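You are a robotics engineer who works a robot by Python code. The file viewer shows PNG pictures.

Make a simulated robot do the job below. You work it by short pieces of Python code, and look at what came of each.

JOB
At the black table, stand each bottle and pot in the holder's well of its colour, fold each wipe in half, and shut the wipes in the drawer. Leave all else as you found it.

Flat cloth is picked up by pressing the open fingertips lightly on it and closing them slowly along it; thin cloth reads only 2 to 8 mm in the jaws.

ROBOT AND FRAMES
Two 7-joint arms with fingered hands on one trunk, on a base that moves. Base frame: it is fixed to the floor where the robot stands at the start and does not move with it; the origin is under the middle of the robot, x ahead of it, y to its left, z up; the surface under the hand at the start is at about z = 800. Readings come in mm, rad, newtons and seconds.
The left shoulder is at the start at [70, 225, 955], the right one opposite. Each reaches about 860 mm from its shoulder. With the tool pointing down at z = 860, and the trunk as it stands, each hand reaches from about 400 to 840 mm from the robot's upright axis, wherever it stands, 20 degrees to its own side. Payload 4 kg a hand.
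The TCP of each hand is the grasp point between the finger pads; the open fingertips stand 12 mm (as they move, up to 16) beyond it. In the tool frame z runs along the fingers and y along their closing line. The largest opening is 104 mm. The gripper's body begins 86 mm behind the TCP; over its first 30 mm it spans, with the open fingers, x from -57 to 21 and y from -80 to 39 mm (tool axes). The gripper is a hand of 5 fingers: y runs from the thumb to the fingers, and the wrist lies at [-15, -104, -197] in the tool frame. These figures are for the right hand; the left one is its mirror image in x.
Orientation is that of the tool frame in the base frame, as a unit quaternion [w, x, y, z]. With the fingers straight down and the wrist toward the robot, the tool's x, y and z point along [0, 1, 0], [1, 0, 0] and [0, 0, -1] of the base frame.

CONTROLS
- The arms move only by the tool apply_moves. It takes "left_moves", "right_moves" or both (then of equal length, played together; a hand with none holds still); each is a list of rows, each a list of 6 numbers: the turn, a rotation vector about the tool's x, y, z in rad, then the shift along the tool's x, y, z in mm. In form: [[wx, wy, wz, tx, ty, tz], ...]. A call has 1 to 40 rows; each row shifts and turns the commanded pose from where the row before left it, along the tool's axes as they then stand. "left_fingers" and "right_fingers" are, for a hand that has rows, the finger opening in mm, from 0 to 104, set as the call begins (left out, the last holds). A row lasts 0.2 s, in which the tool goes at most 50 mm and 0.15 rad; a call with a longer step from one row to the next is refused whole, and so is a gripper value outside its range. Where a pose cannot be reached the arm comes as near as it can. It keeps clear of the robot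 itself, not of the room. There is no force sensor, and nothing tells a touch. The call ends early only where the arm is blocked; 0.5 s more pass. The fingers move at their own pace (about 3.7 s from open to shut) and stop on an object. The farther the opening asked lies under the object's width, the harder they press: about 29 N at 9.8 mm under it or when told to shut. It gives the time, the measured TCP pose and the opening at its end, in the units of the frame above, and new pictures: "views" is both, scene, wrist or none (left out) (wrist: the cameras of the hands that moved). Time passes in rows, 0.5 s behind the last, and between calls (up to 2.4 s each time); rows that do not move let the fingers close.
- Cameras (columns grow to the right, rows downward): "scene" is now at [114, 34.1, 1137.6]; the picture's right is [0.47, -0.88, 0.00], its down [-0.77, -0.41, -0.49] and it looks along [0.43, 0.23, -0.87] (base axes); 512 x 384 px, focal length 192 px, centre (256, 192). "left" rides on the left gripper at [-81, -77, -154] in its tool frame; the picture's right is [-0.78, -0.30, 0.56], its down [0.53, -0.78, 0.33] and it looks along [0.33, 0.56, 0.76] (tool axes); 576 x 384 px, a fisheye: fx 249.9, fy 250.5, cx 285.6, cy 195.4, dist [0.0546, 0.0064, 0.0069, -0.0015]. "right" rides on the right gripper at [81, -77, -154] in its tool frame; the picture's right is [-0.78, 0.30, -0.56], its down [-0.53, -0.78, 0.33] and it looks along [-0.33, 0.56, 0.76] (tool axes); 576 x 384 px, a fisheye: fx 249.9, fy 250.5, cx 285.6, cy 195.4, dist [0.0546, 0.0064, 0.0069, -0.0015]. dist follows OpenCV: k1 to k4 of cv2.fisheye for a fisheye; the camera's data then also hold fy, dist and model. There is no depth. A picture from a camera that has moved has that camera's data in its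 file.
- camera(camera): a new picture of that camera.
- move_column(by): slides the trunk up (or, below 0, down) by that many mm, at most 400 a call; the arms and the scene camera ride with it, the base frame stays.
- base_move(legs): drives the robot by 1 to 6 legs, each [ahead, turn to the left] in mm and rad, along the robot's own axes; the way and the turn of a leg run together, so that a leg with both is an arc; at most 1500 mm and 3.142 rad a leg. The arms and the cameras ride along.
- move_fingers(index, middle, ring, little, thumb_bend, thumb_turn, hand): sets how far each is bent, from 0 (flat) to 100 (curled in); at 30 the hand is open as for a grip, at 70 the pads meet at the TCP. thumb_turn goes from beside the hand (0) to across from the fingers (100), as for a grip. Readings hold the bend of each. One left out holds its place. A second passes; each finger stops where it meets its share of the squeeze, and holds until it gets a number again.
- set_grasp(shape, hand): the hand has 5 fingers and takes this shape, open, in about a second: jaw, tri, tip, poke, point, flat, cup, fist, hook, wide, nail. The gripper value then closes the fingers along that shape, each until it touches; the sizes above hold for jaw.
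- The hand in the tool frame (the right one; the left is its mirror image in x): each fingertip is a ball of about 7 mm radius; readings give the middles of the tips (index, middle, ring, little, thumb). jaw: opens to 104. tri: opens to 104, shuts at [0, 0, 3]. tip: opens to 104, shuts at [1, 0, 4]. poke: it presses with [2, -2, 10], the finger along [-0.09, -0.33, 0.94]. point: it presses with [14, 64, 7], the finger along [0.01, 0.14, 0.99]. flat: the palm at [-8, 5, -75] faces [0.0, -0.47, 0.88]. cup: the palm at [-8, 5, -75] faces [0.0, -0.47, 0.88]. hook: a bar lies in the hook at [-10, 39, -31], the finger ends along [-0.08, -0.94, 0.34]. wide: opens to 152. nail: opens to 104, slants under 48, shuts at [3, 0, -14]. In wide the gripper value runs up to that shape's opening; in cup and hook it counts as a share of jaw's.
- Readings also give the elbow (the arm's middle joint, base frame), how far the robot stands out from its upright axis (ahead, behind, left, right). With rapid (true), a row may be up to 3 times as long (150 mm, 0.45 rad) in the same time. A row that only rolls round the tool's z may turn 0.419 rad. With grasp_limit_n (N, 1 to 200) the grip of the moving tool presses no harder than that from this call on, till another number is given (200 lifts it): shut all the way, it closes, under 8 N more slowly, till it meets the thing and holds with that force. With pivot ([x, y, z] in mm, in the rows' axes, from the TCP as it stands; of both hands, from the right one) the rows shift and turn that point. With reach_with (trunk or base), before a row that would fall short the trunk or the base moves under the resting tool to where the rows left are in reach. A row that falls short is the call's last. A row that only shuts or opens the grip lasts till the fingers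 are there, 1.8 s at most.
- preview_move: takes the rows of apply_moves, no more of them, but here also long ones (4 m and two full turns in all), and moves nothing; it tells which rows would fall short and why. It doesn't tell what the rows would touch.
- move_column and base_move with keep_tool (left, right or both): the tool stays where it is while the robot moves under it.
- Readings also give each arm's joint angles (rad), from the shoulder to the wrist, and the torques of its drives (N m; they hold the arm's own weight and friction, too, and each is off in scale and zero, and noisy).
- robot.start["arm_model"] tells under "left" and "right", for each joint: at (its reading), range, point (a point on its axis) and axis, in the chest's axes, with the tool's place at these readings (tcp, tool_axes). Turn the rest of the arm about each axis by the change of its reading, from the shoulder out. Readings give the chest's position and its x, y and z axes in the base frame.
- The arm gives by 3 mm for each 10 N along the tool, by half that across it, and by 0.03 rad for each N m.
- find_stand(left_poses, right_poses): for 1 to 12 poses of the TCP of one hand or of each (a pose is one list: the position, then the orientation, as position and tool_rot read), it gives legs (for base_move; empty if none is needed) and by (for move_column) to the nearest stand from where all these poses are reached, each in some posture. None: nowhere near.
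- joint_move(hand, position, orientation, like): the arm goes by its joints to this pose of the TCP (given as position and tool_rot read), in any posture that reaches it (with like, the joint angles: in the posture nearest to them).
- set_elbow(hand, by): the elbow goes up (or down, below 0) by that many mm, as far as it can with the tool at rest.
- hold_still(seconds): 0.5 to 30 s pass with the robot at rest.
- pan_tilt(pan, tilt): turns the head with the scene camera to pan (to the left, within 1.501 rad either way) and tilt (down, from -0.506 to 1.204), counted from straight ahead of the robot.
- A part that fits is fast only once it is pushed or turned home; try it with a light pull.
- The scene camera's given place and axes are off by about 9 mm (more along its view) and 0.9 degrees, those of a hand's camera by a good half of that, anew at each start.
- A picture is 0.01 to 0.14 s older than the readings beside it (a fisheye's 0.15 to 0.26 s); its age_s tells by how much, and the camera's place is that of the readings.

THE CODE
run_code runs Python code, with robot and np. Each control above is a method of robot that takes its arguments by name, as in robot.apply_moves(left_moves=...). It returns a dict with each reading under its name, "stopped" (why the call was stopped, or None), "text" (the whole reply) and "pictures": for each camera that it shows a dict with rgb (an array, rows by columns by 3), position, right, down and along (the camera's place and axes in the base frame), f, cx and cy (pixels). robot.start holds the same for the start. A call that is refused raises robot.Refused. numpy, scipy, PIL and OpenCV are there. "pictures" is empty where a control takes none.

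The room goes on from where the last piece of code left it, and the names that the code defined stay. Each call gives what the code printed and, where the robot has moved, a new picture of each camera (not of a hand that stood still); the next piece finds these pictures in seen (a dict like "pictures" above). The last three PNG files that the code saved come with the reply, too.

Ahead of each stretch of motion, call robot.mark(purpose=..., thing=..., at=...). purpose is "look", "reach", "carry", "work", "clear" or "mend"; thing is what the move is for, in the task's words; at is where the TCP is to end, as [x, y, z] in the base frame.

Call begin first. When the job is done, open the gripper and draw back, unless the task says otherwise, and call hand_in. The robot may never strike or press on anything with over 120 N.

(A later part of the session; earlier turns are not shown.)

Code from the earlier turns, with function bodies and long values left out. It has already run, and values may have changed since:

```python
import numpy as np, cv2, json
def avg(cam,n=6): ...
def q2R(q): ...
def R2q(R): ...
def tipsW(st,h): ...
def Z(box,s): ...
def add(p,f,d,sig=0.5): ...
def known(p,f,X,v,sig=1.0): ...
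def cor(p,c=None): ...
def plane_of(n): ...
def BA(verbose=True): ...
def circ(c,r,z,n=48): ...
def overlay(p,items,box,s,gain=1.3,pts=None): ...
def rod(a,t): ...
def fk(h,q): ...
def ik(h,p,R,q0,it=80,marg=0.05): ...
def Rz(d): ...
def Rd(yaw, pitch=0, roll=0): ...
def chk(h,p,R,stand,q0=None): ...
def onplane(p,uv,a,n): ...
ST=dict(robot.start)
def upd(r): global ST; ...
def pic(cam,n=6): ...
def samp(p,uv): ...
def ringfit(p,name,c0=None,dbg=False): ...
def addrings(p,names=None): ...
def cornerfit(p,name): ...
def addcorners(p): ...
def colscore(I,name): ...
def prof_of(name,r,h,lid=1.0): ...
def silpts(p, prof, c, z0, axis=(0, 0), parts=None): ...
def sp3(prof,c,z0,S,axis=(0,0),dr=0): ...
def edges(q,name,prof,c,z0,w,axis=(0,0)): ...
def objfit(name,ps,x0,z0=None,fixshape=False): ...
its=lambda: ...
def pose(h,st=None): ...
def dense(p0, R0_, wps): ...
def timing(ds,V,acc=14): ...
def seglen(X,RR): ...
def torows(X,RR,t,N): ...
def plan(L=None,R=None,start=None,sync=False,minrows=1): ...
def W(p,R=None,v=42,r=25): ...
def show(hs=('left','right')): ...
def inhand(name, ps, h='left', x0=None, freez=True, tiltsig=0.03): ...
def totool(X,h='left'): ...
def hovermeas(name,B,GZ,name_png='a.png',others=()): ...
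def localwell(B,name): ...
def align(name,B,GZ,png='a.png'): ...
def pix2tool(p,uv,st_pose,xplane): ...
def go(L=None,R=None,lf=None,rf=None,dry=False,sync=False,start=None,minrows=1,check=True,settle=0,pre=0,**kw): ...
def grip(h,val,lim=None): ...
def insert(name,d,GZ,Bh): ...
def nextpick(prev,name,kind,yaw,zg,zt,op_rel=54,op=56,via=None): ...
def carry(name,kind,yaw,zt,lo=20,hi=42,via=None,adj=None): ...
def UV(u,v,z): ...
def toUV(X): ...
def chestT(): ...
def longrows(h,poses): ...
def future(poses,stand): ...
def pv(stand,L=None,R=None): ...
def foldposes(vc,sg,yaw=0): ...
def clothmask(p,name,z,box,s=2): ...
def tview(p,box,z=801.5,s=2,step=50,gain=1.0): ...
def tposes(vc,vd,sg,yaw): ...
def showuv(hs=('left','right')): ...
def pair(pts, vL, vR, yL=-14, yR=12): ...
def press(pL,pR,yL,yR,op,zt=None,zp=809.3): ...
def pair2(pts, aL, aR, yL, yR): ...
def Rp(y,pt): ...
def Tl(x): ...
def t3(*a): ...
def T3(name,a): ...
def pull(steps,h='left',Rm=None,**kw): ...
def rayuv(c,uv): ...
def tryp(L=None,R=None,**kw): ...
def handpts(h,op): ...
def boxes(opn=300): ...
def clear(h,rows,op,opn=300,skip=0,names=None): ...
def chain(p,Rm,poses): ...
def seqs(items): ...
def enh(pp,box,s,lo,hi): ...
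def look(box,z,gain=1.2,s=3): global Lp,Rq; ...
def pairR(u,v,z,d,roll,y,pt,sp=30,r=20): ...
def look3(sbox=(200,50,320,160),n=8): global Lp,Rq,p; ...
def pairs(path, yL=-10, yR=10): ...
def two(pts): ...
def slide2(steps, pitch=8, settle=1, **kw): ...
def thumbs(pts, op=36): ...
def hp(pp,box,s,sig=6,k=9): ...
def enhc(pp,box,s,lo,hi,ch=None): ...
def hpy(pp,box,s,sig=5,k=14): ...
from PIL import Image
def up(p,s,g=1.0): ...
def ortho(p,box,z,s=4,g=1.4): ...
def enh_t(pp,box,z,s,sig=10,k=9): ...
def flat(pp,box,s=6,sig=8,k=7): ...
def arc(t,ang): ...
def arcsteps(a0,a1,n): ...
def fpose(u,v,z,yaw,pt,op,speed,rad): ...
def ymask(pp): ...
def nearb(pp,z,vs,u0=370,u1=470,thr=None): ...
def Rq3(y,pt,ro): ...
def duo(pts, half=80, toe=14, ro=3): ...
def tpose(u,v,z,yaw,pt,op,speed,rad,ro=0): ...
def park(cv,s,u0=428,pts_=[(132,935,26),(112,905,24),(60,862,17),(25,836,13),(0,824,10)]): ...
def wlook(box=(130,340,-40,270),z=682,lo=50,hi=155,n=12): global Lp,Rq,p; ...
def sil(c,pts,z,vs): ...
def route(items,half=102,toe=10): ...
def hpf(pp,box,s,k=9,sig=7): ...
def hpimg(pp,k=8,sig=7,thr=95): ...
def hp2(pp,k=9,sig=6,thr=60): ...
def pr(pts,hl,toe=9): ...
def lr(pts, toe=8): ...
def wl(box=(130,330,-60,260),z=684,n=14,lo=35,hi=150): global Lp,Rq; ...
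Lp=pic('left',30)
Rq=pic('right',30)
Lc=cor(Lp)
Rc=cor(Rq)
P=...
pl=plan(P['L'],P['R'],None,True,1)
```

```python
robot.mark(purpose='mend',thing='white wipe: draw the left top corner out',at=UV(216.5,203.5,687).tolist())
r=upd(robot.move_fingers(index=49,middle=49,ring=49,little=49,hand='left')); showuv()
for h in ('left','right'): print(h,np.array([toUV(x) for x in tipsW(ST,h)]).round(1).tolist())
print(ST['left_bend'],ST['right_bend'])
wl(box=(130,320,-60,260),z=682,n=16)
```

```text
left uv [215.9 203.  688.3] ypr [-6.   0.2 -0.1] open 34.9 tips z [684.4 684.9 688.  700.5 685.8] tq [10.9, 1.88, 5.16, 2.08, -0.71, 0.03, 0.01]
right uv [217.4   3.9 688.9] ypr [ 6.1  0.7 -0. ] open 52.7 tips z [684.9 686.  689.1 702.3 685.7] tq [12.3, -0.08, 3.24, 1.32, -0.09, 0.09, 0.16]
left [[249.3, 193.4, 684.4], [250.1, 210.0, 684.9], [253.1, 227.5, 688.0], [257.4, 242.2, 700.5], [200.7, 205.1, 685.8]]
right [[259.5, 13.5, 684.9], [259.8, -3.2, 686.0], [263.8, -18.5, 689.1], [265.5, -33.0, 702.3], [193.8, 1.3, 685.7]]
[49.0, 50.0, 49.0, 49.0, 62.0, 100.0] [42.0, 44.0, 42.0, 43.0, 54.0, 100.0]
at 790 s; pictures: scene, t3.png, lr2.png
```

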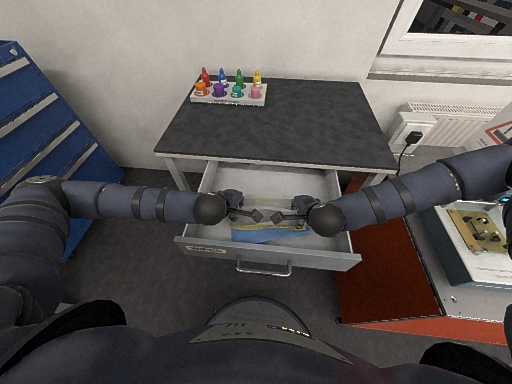

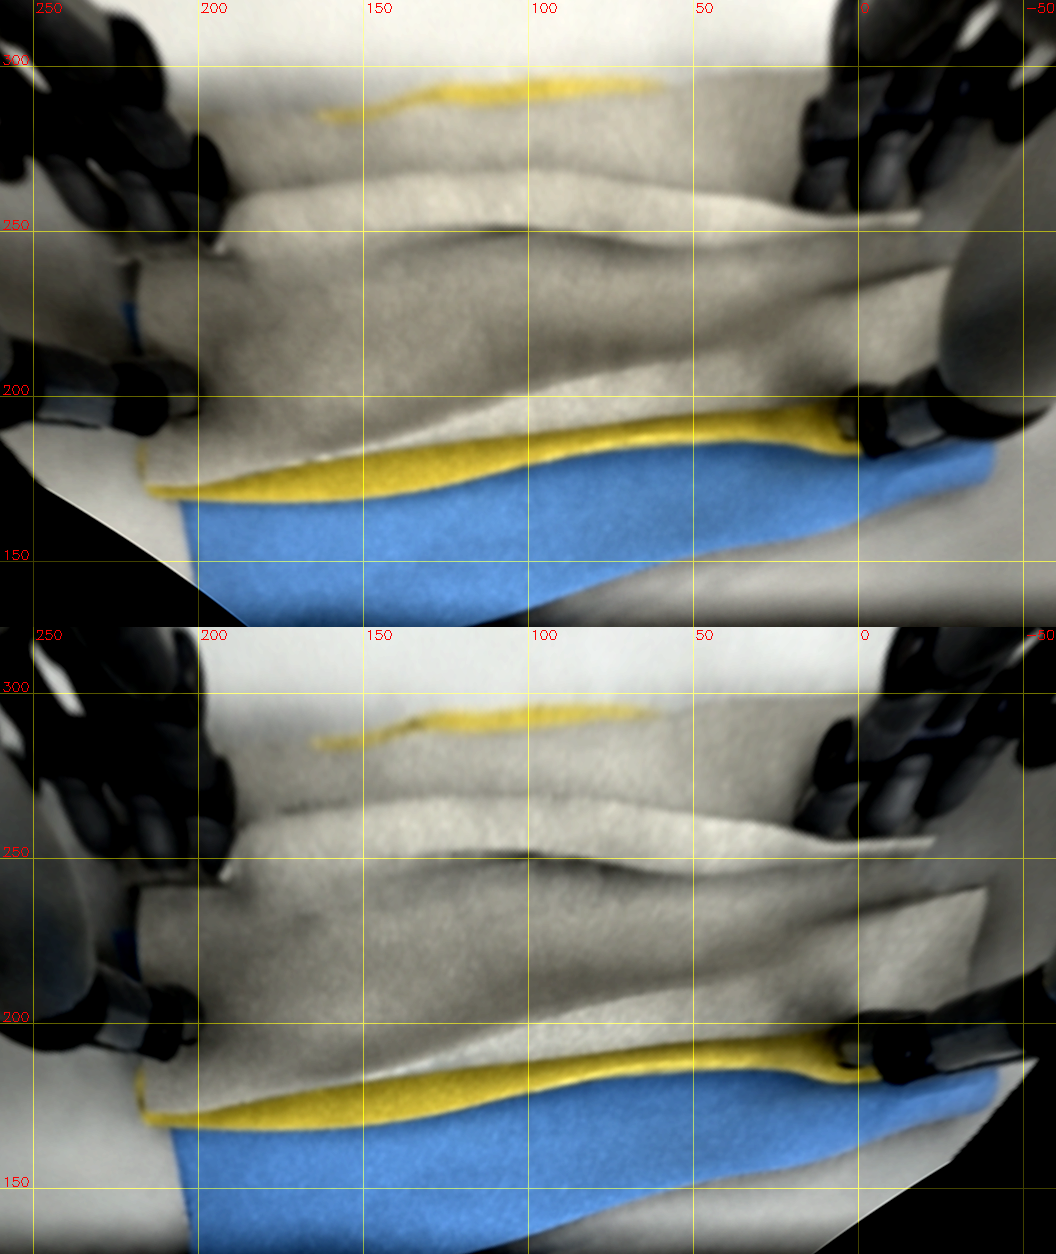

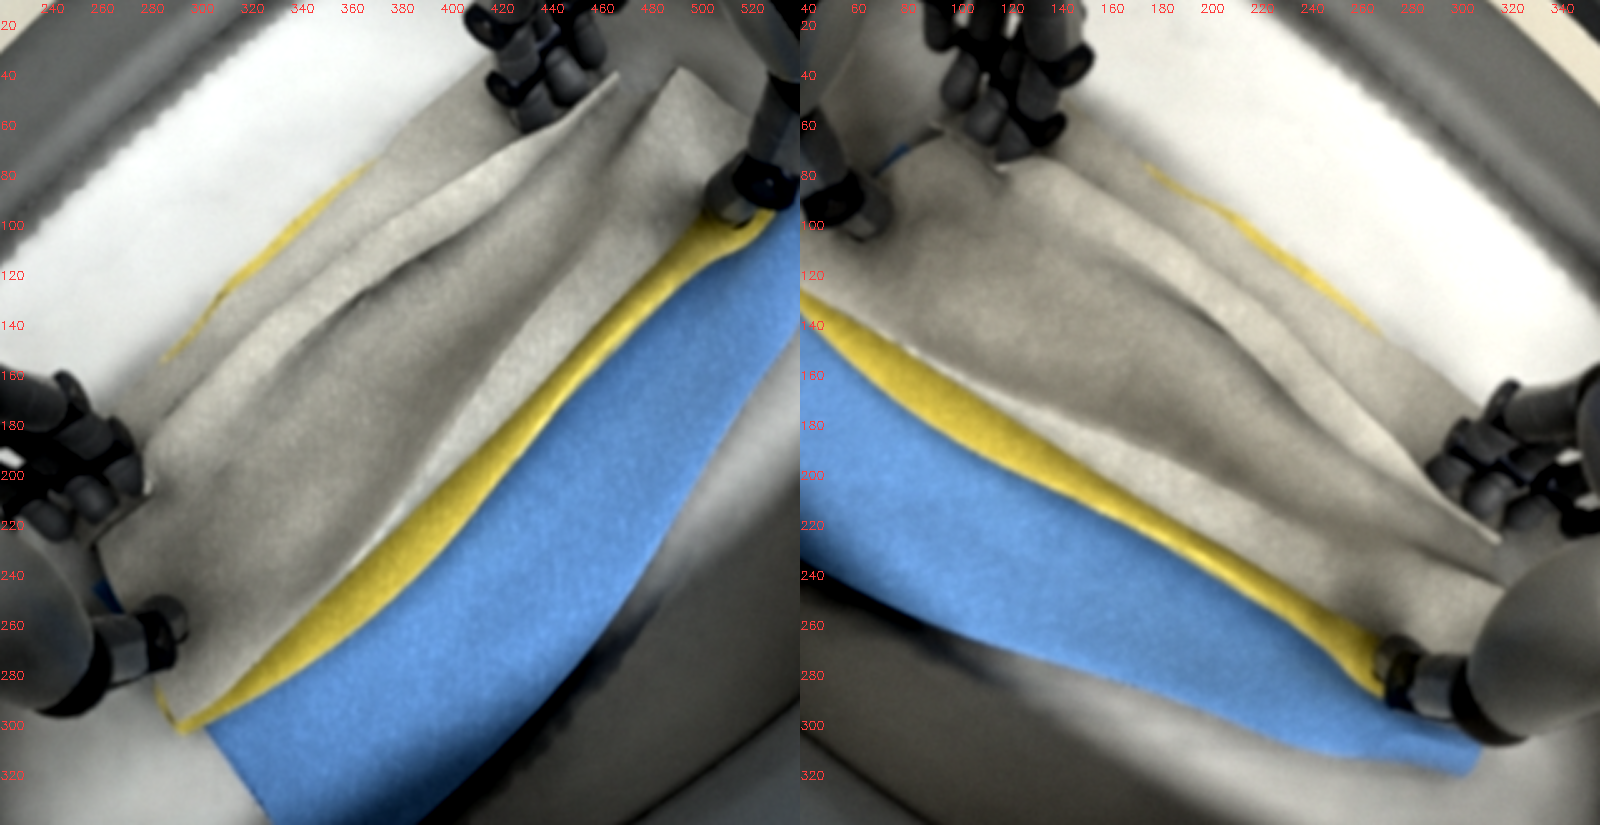

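```python
robot.mark(purpose='mend',thing='white wipe: draw the left top corner out',at=UV(216.5,203.5,687).tolist())
r=upd(robot.apply_moves(left_moves=[[-0.014,0,0,0,0,-0.2]])); showuv(['left'])
print(np.array([toUV(x) for x in tipsW(ST,'left')]).round(1).tolist(),ST['left_bend'])
r=upd(robot.move_fingers(index=39,middle=39,ring=39,little=39,thumb_bend=57,hand='left')); showuv()
for h in ('left','right'): print(h,np.array([toUV(x) for x in tipsW(ST,h)]).round(1).tolist())
print(ST['left_bend'],ST['right_bend'])
wl(box=(130,320,-60,260),z=682,n=16)
```

```text
left uv [215.8 202.7 688.6] ypr [-6.   1.1 -0. ] open 34.9 tips z [685.2 685.8 689.3 701.4 687.2] tq [10.98, 1.81, 5.13, 2.59, -0.79, 0.04, 0.07]
[[249.3, 193.1, 685.2], [250.0, 209.7, 685.8], [253.5, 226.0, 689.3], [257.0, 241.9, 701.4], [201.2, 203.1, 687.2]] [49.0, 50.0, 49.0, 49.0, 62.0, 100.0]
left uv [216.4 202.9 688.7] ypr [-6.   1.1 -0. ] open 56.9 tips z [685.4 685.  689.7 702.1 687. ] tq [10.72, 2.21, 4.76, 2.39, -0.33, -0.07, -0.05]
right uv [217.6   3.8 688.9] ypr [ 6.1  0.7 -0. ] open 52.7 tips z [684.9 686.  689.1 702.3 685.7] tq [12.26, -0.19, 3.5, 0.88, -0.06, 0.13, 0.17]
left [[263.0, 192.1, 685.4], [264.7, 208.7, 685.0], [266.0, 224.7, 689.7], [264.4, 240.5, 702.1], [193.1, 206.1, 687.0]]
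right [[259.7, 13.5, 684.9], [260.0, -3.3, 686.0], [264.0, -18.5, 689.1], [265.7, -33.0, 702.3], [194.0, 1.3, 685.7]]
[39.0, 39.0, 39.0, 42.0, 56.0, 100.0] [42.0, 44.0, 42.0, 43.0, 53.0, 100.0]
at 792 s; pictures: scene, left, t3.png, lr2.png
```

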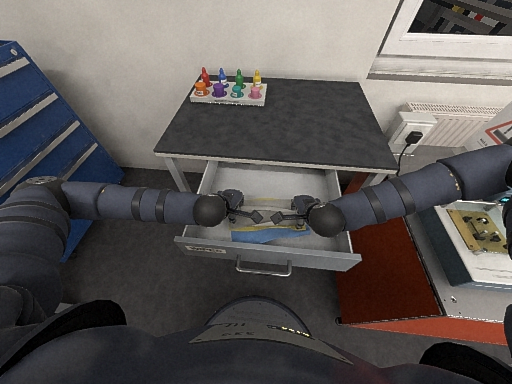

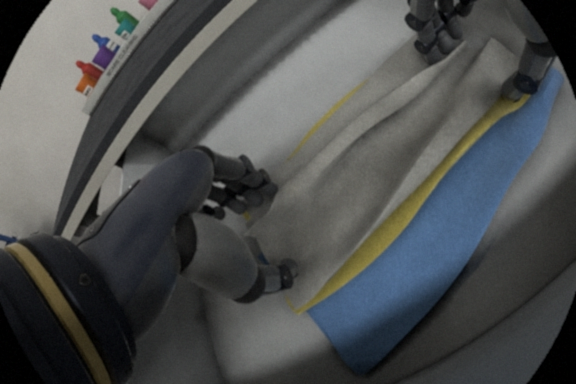

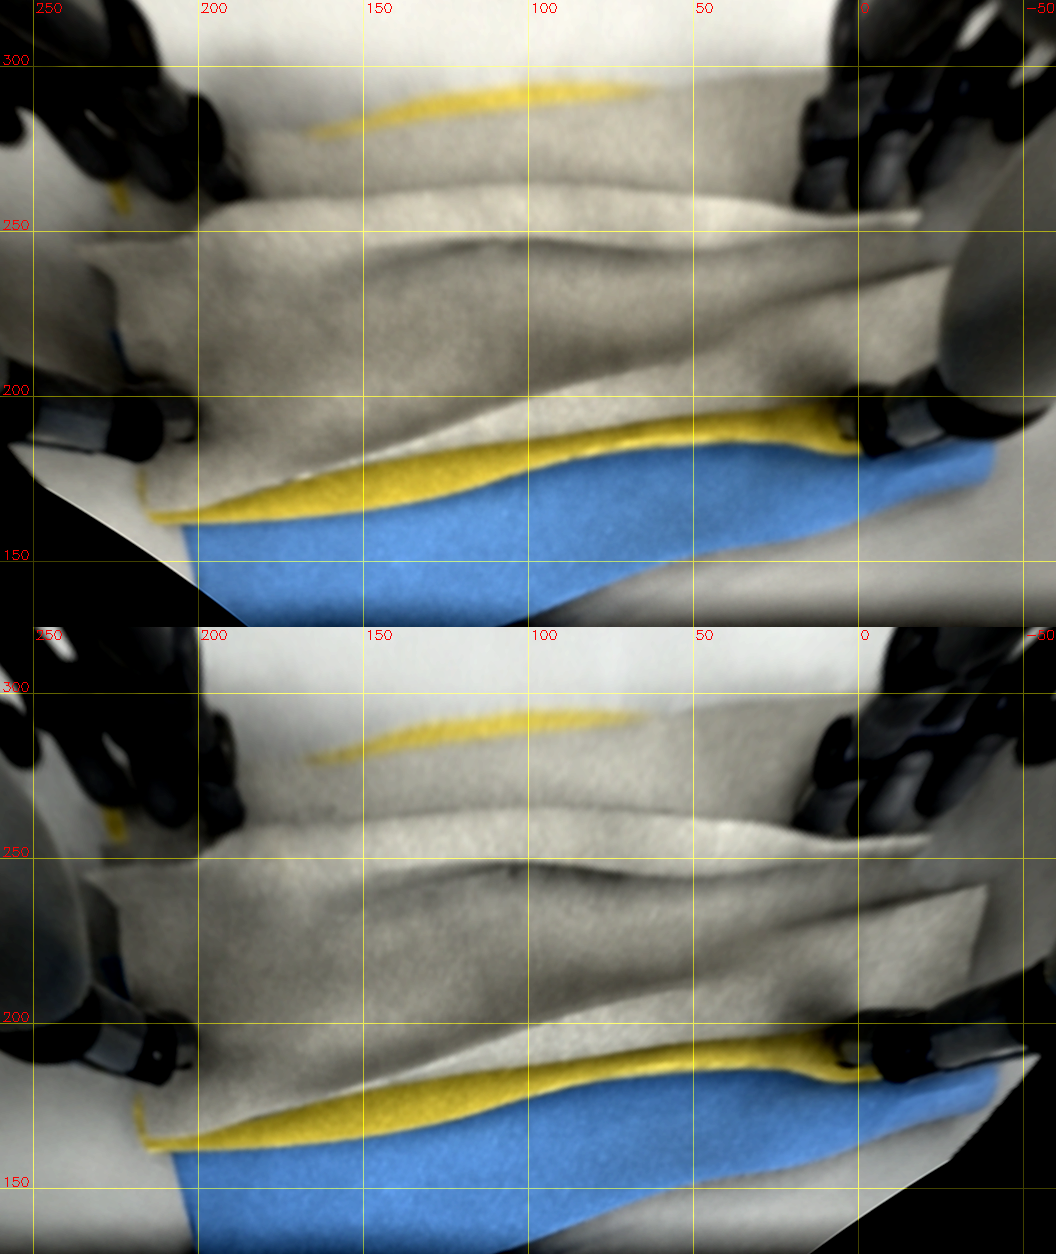

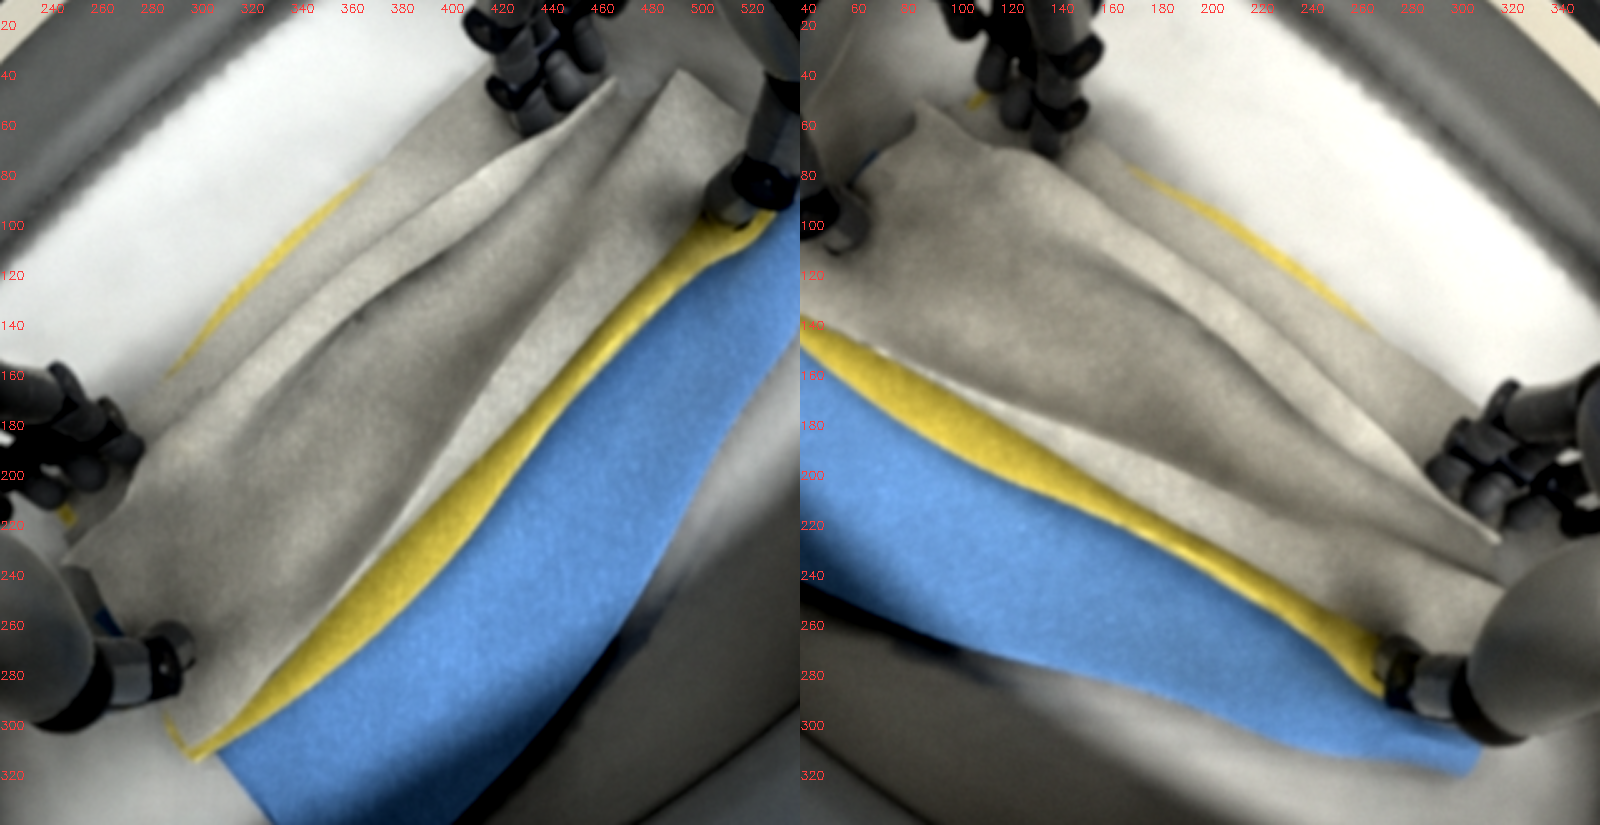

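```python
def lr2(pts,toe=6):
    # (uL,vL,zL,pitchL,uR,vR,zR,pitchR,speed,radius)
    return dict(L=[W(UV(*q[0:3]),Rp(-toe,q[3]),v=q[8],r=q[9]) for q in pts],R=[W(UV(*q[4:7]),Rp(toe,q[7]),v=q[8],r=q[9]) for q in pts])
robot.mark(purpose='mend',thing='white wipe: smooth the ridge along its top hem',at=UV(217,203.5,684.3).tolist())
P=lr2([(217,203,706,0.6,219,4,708,1,12,8),(229,203.5,724,0.3,238,5,726,1.4,12,0)])
go(**P,sync=True)
P=lr2([(225,203.5,709,0.2,238,5,709,1.4,9,0),(217.5,203.5,691,0.2,237,5,691,1.4,7,2),(217,203.5,684.3,0.2,237,5,684.5,1.4,5,0)])
go(**P,sync=True,lf=32,rf=33,pre=3,settle=1); showuv()
for h in ('left','right'): print(h,np.array([toUV(x) for x in tipsW(ST,h)]).round(1).tolist())
print(ST['left_bend'],ST['right_bend'])
wl(box=(130,320,-60,260),z=682,n=16)
```

```text
left [200.5 232.2 721.7] yaw/pitch/roll [ 1.5  0.6 -0.1] open 59.2 elbow [11.0, 542.0, 952.0] q [1.15, 0.77, -1.62, 2.23, 0.47, -1.39, 1.47]
right [235.5  35.9 723.8] yaw/pitch/roll [13.5  0.8 -0.3] open 52.7 elbow [177.0, -264.0, 1082.0] q [1.71, 0.54, -2.22, 2.18, -2.56, 1.16, -1.23]
t 793.1 base [-229.5, 71.3, 0.132] chest z 1054.5
left [188.6 229.5 688.5] yaw/pitch/roll [ 1.5  0.3 -0.2] open 30.6 elbow [3.0, 539.0, 933.0] q [1.07, 0.76, -1.66, 2.2, 0.37, -1.36, 1.5]
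right [234.9  35.7 688.6] yaw/pitch/roll [13.7  2.  -0.3] open 31.3 elbow [180.0, -258.0, 1053.1] q [1.61, 0.52, -2.25, 2.13, -2.68, 1.16, -1.18]
t 796.6 base [-229.5, 71.3, 0.132] chest z 1054.6
left uv [216.9 202.9 688.5] ypr [-6.   0.3 -0.2] open 30.6 tips z [684.2 684.8 689.  700.6 685.3] tq [9.27, 2.33, 3.22, 1.24, 0.16, -0.05, -0.13]
right uv [237.6   4.7 688.6] ypr [ 6.2  2.  -0.3] open 31.3 tips z [684.8 685.  689.1 702.4 684.9] tq [11.46, -0.2, 2.01, 1.78, 0.51, -0.13, 0.08]
left [[239.2, 194.7, 684.2], [240.6, 211.5, 684.8], [243.9, 227.4, 689.0], [246.7, 242.7, 700.6], [194.1, 205.9, 685.3]]
right [[259.9, 13.2, 684.8], [261.9, -4.2, 685.0], [264.4, -19.6, 689.1], [268.5, -34.1, 702.4], [214.1, 2.2, 684.9]]
[58.0, 58.0, 58.0, 58.0, 58.0, 100.0] [58.0, 58.0, 57.0, 57.0, 58.0, 100.0]
at 797 s; pictures: scene, right, left, t3.png, lr2.png
```

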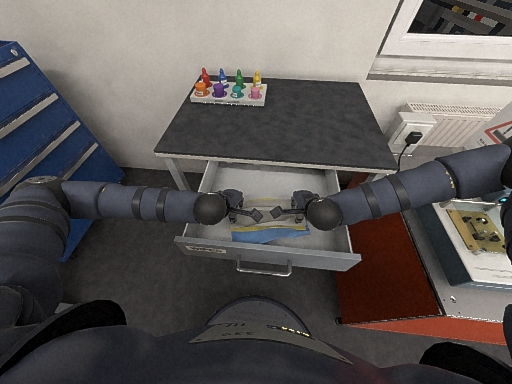

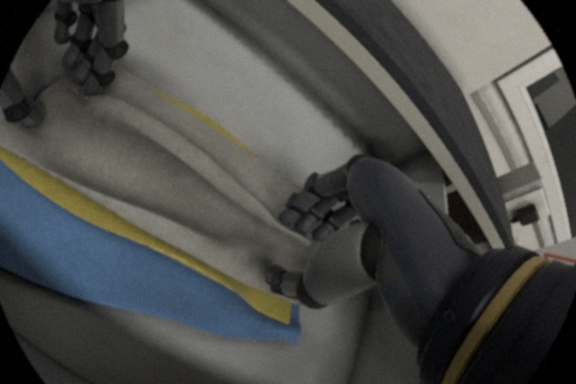

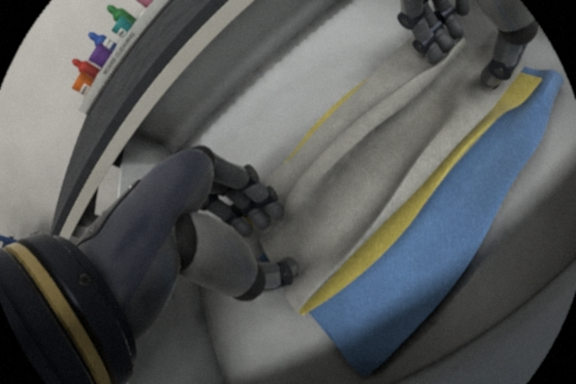

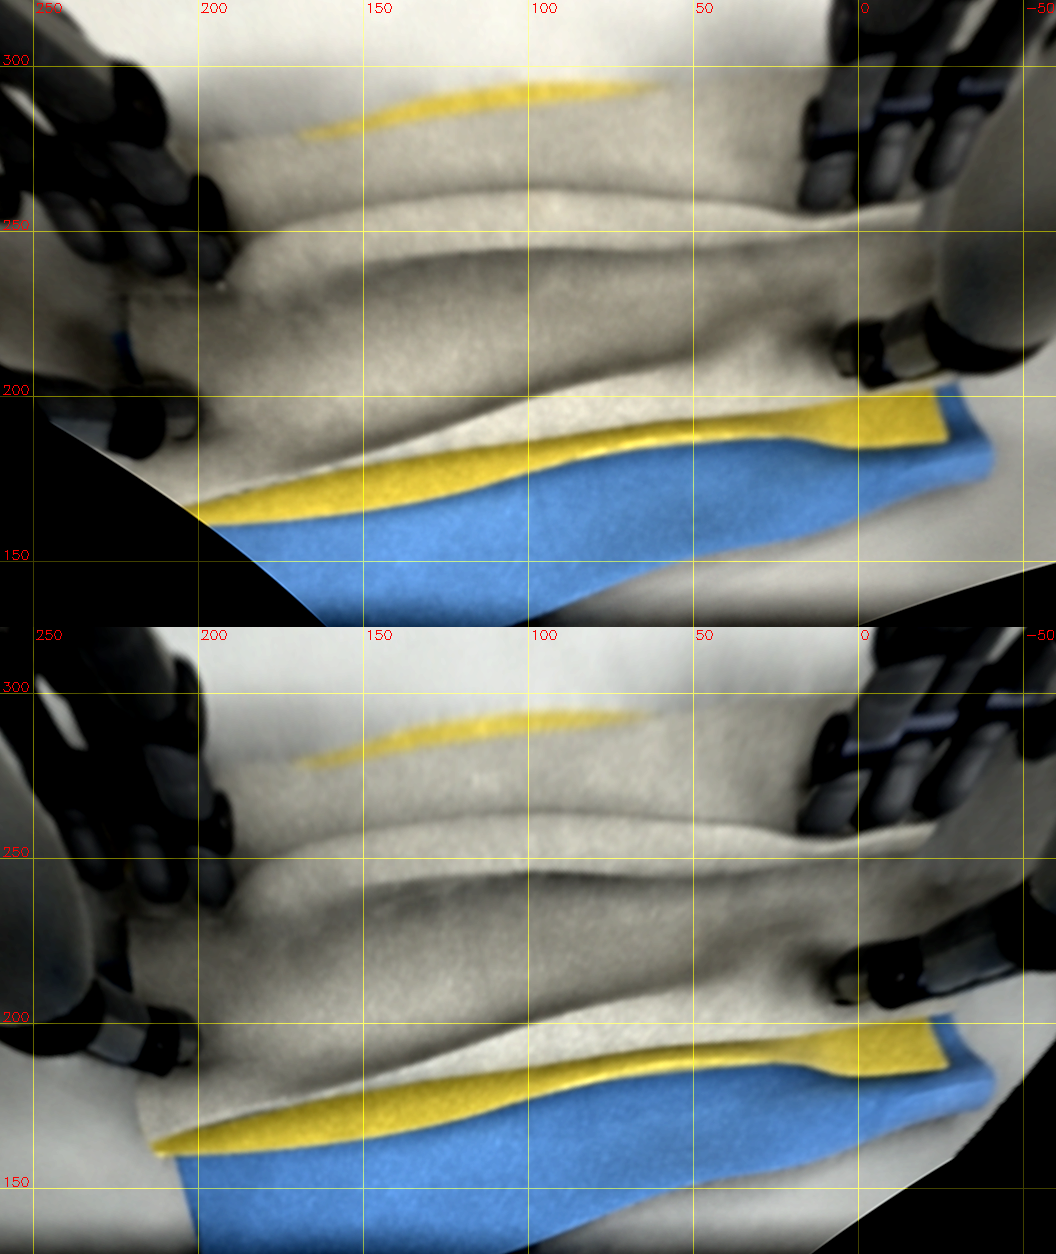

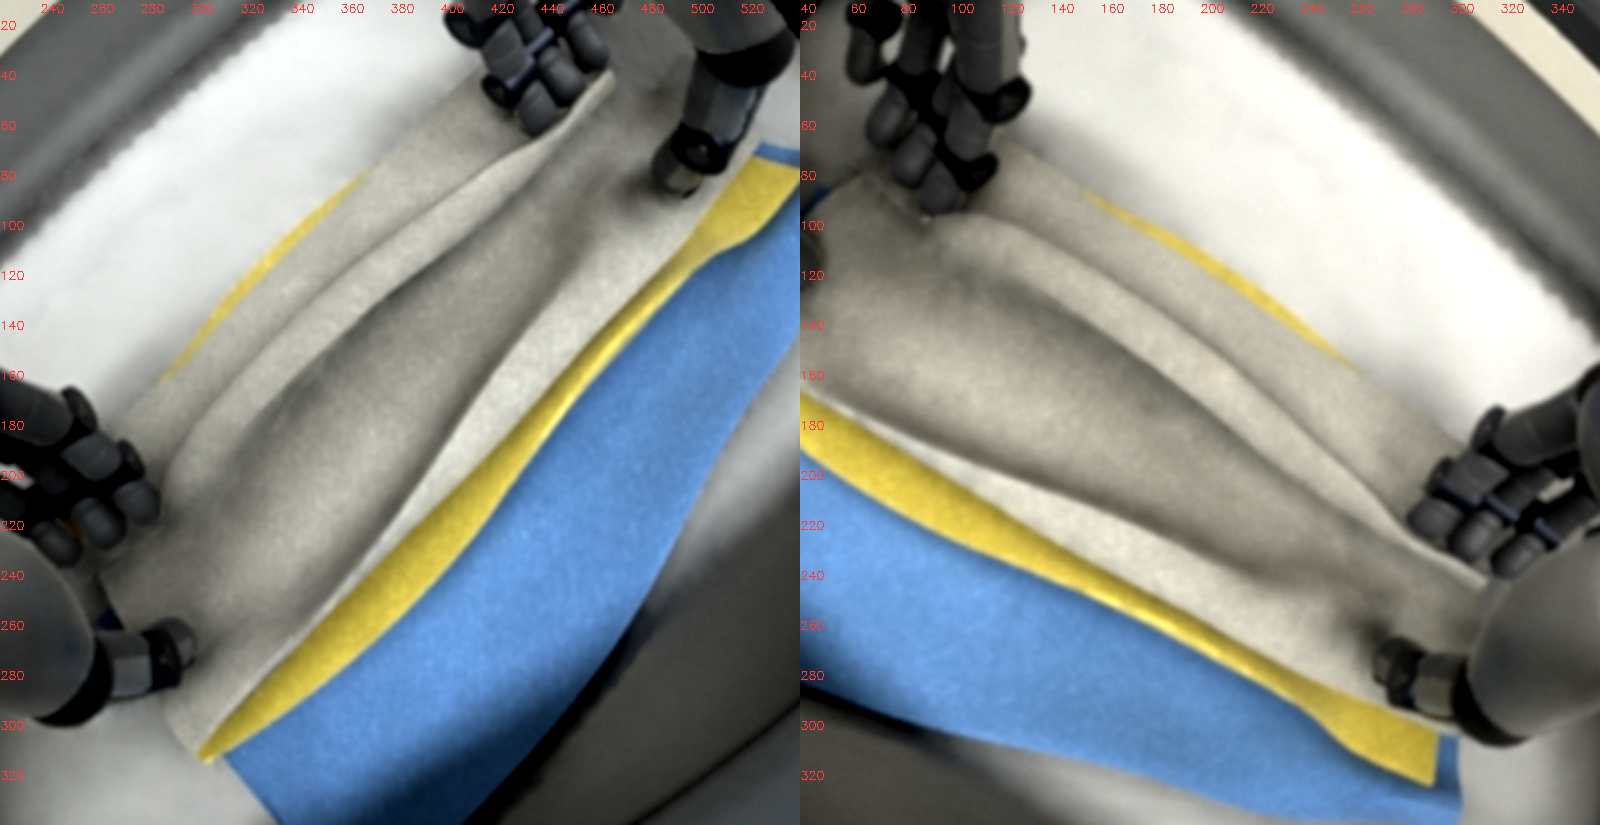

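```python
robot.mark(purpose='mend',thing='white wipe: draw the top corners out',at=UV(237,5,686).tolist())
r=upd(robot.move_fingers(index=50,middle=50,ring=50,little=50,thumb_bend=58,hand='right'))
r=upd(robot.move_fingers(index=50,middle=50,ring=50,little=50,thumb_bend=58,hand='left')); showuv()
for h in ('left','right'): print(h,np.array([toUV(x) for x in tipsW(ST,h)]).round(1).tolist())
print(ST['left_bend'],ST['right_bend'])
wl(box=(130,320,-60,260),z=682,n=16)
```

```text
left uv [216.5 203.5 688. ] ypr [-6.   0.1 -0.2] open 40.9 tips z [683.9 684.3 688.4 699.9 684.9] tq [9.81, 1.65, 4.07, 1.97, -0.28, 0.14, 0.06]
right uv [236.7   4.5 687.9] ypr [ 6.   1.7 -0.3] open 41.0 tips z [684.4 685.9 689.5 701.4 684.3] tq [11.78, -0.17, 3.06, 1.05, -0.1, 0.0, 0.1]
left [[248.6, 194.4, 683.9], [249.2, 210.7, 684.3], [253.3, 226.8, 688.4], [256.9, 241.8, 699.9], [193.8, 206.4, 684.9]]
right [[268.1, 14.3, 684.4], [268.7, -3.3, 685.9], [273.4, -19.1, 689.5], [275.5, -33.8, 701.4], [213.2, 2.1, 684.3]]
[50.0, 51.0, 50.0, 50.0, 57.0, 100.0] [51.0, 52.0, 50.0, 50.0, 58.0, 100.0]
at 799 s; pictures: scene, right, left, t3.png, lr2.png
```

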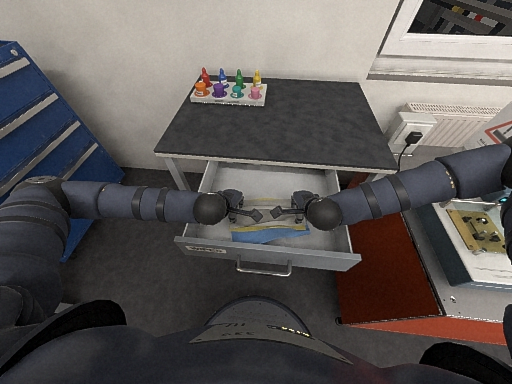

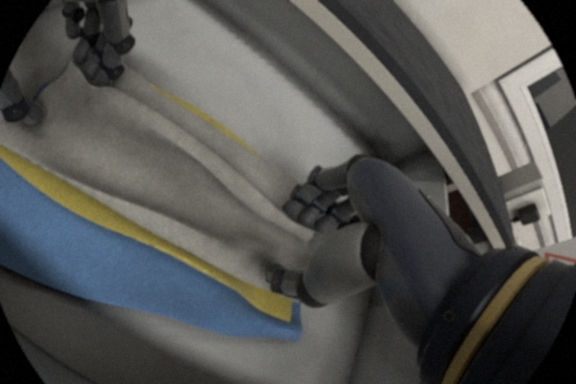

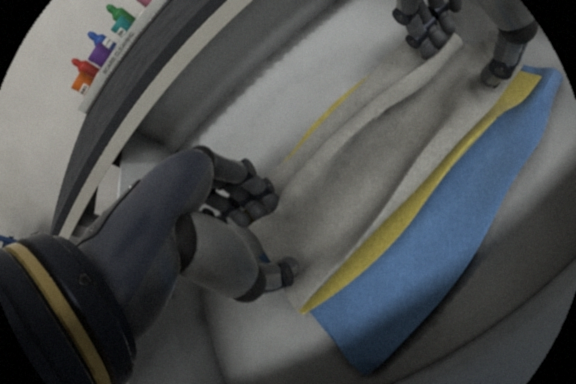

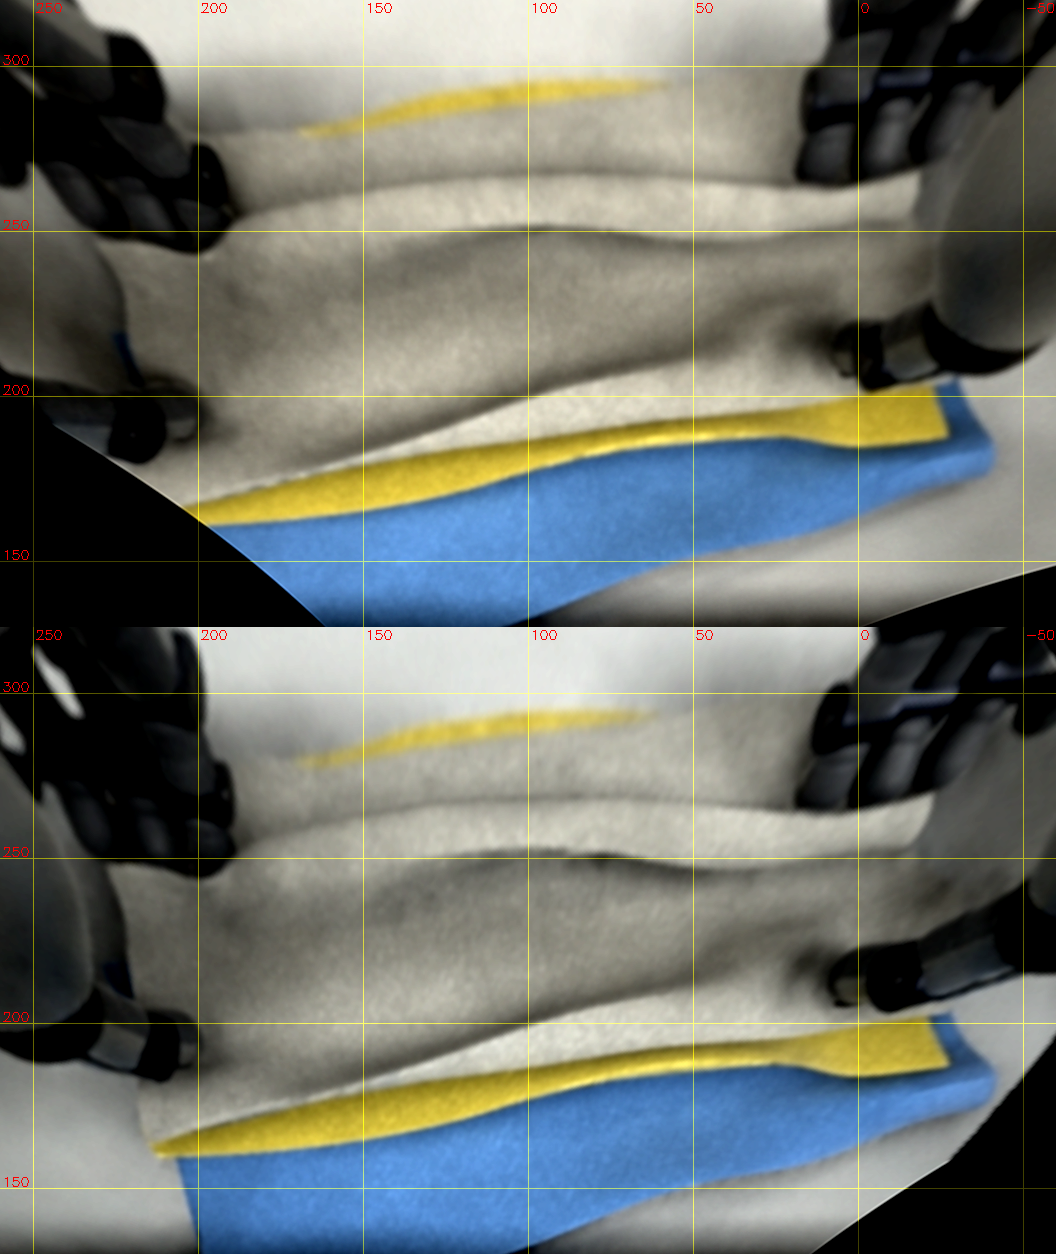

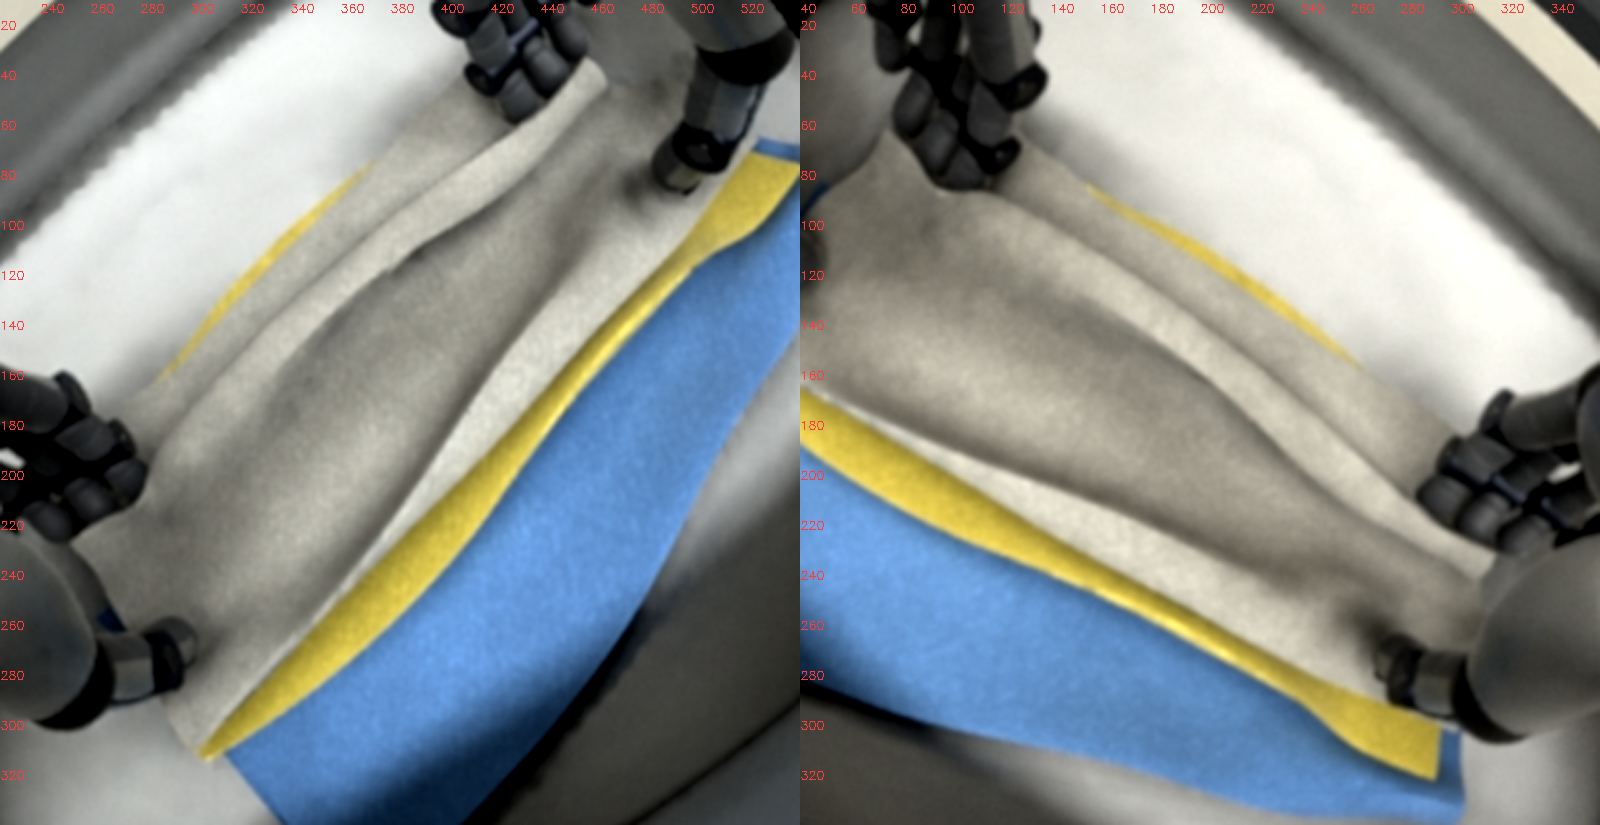

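```python
robot.mark(purpose='mend',thing='white wipe: draw the top corners out',at=UV(237,5,686).tolist())
r=upd(robot.move_fingers(index=39,middle=39,ring=39,little=39,thumb_bend=58,hand='right'))
r=upd(robot.move_fingers(index=39,middle=39,ring=39,little=39,thumb_bend=58,hand='left')); showuv()
for h in ('left','right'): print(h,np.array([toUV(x) for x in tipsW(ST,h)]).round(1).tolist())
print(ST['left_bend'],ST['right_bend'])
wl(box=(130,320,-60,260),z=682,n=16)
```

```text
left uv [216.5 203.4 688. ] ypr [-6.   0.1 -0.2] open 55.6 tips z [684.1 683.8 687.5 701.8 684.9] tq [9.88, 1.7, 3.95, 1.7, -0.32, 0.09, 0.02]
right uv [236.7   4.6 687.7] ypr [ 6.   1.5 -0.3] open 55.3 tips z [686.  684.4 689.5 704.6 684.2] tq [12.23, -0.24, 2.89, 0.85, -0.13, 0.05, 0.09]
left [[262.4, 192.3, 684.1], [263.7, 210.0, 683.8], [266.9, 225.3, 687.5], [267.1, 240.2, 701.8], [193.8, 206.3, 684.9]]
right [[282.1, 15.4, 686.0], [283.6, -1.8, 684.4], [285.5, -16.9, 689.5], [288.8, -32.9, 704.6], [213.2, 2.2, 684.2]]
[39.0, 40.0, 39.0, 41.0, 52.0, 100.0] [40.0, 40.0, 39.0, 40.0, 50.0, 100.0]
at 801 s; pictures: scene, right, left, t3.png, lr2.png
```

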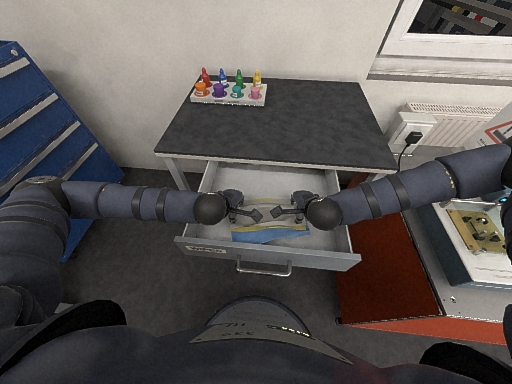

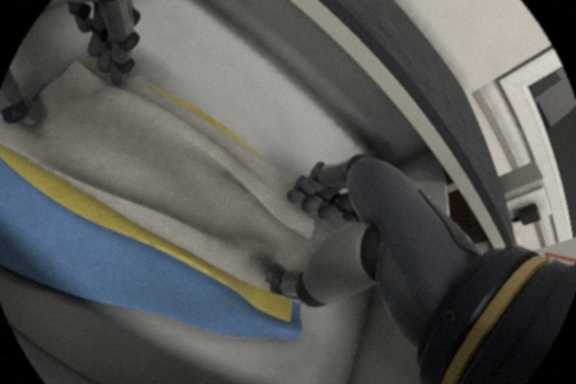

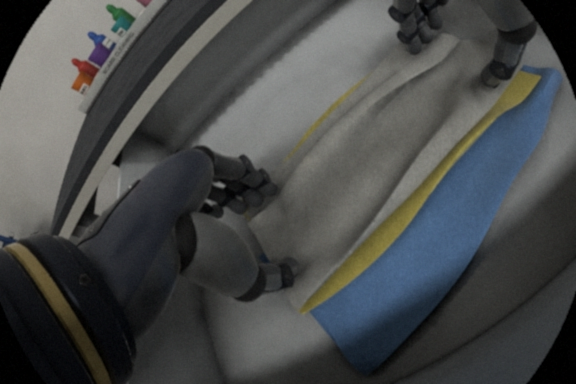

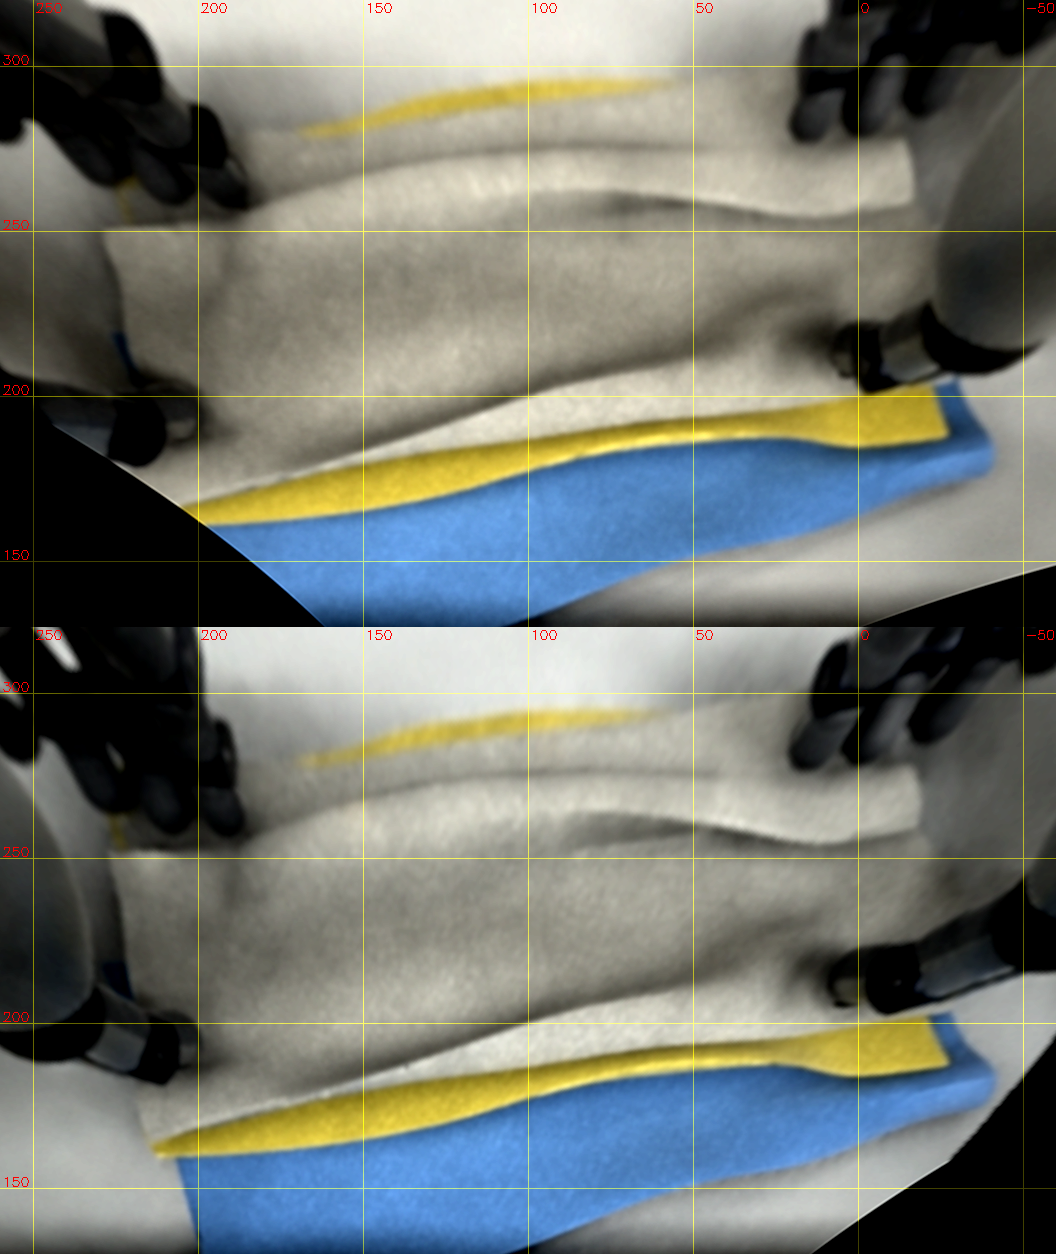

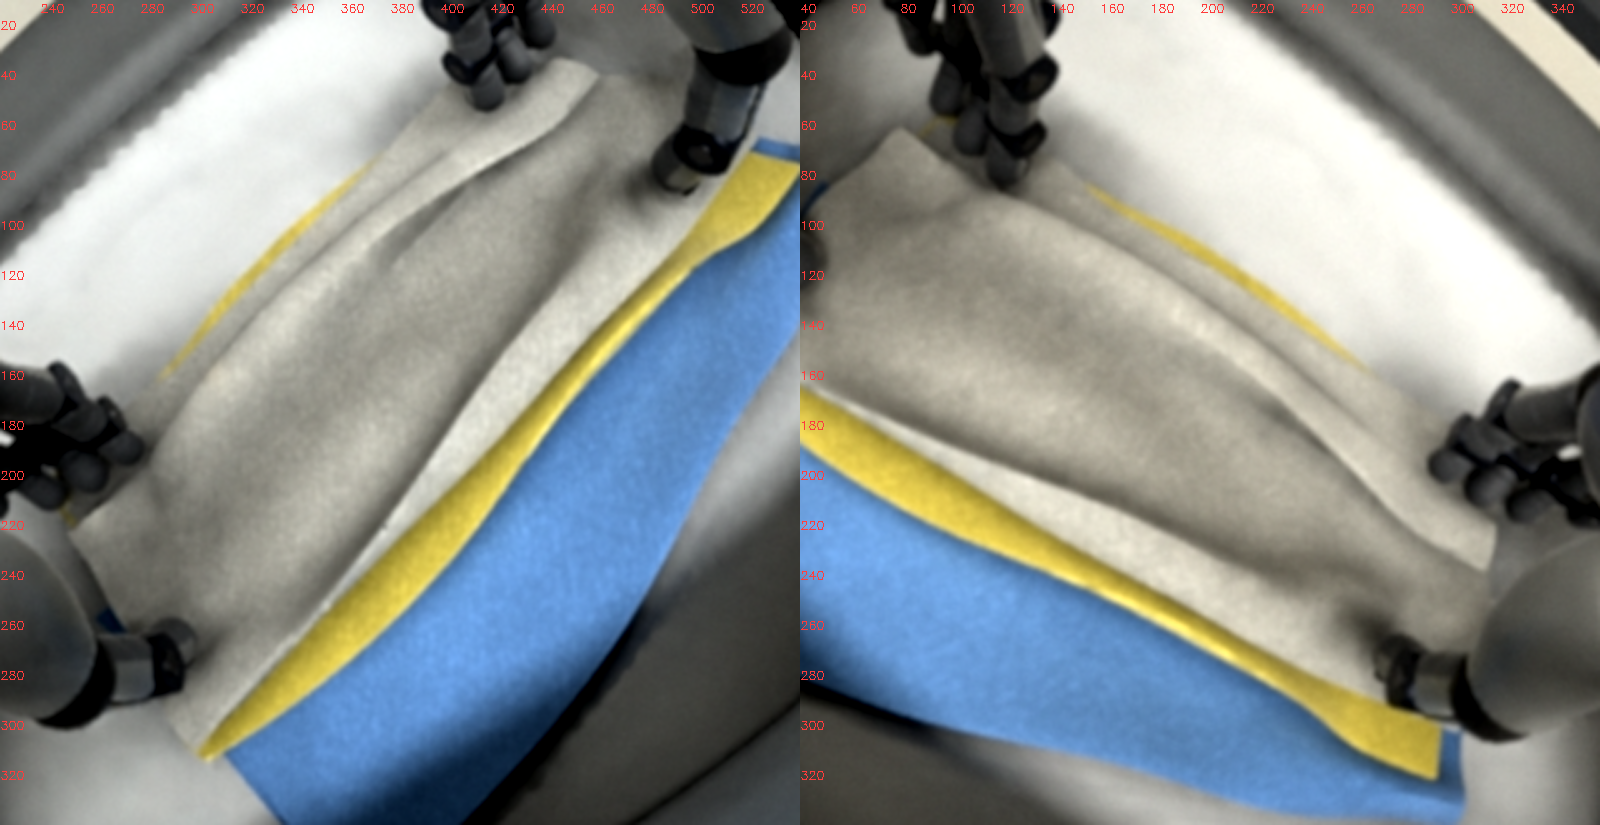

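```python
Lp=pic('left',30); Rq=pic('right',30)
a=enhc(Lp,(225,150,315,260),8,20,100); b=enhc(Rq,(60,25,150,135),8,20,100)
Image.fromarray(np.hstack([a,b])).save('z2.png')
a=enhc(Lp,(380,10,490,120),7,45,125); b=enhc(Rq,(230,150,340,260),7,45,125)
Image.fromarray(np.hstack([a,b])).save('z1.png')
```

```text
at 801 s; pictures: z2.png, z1.png
```

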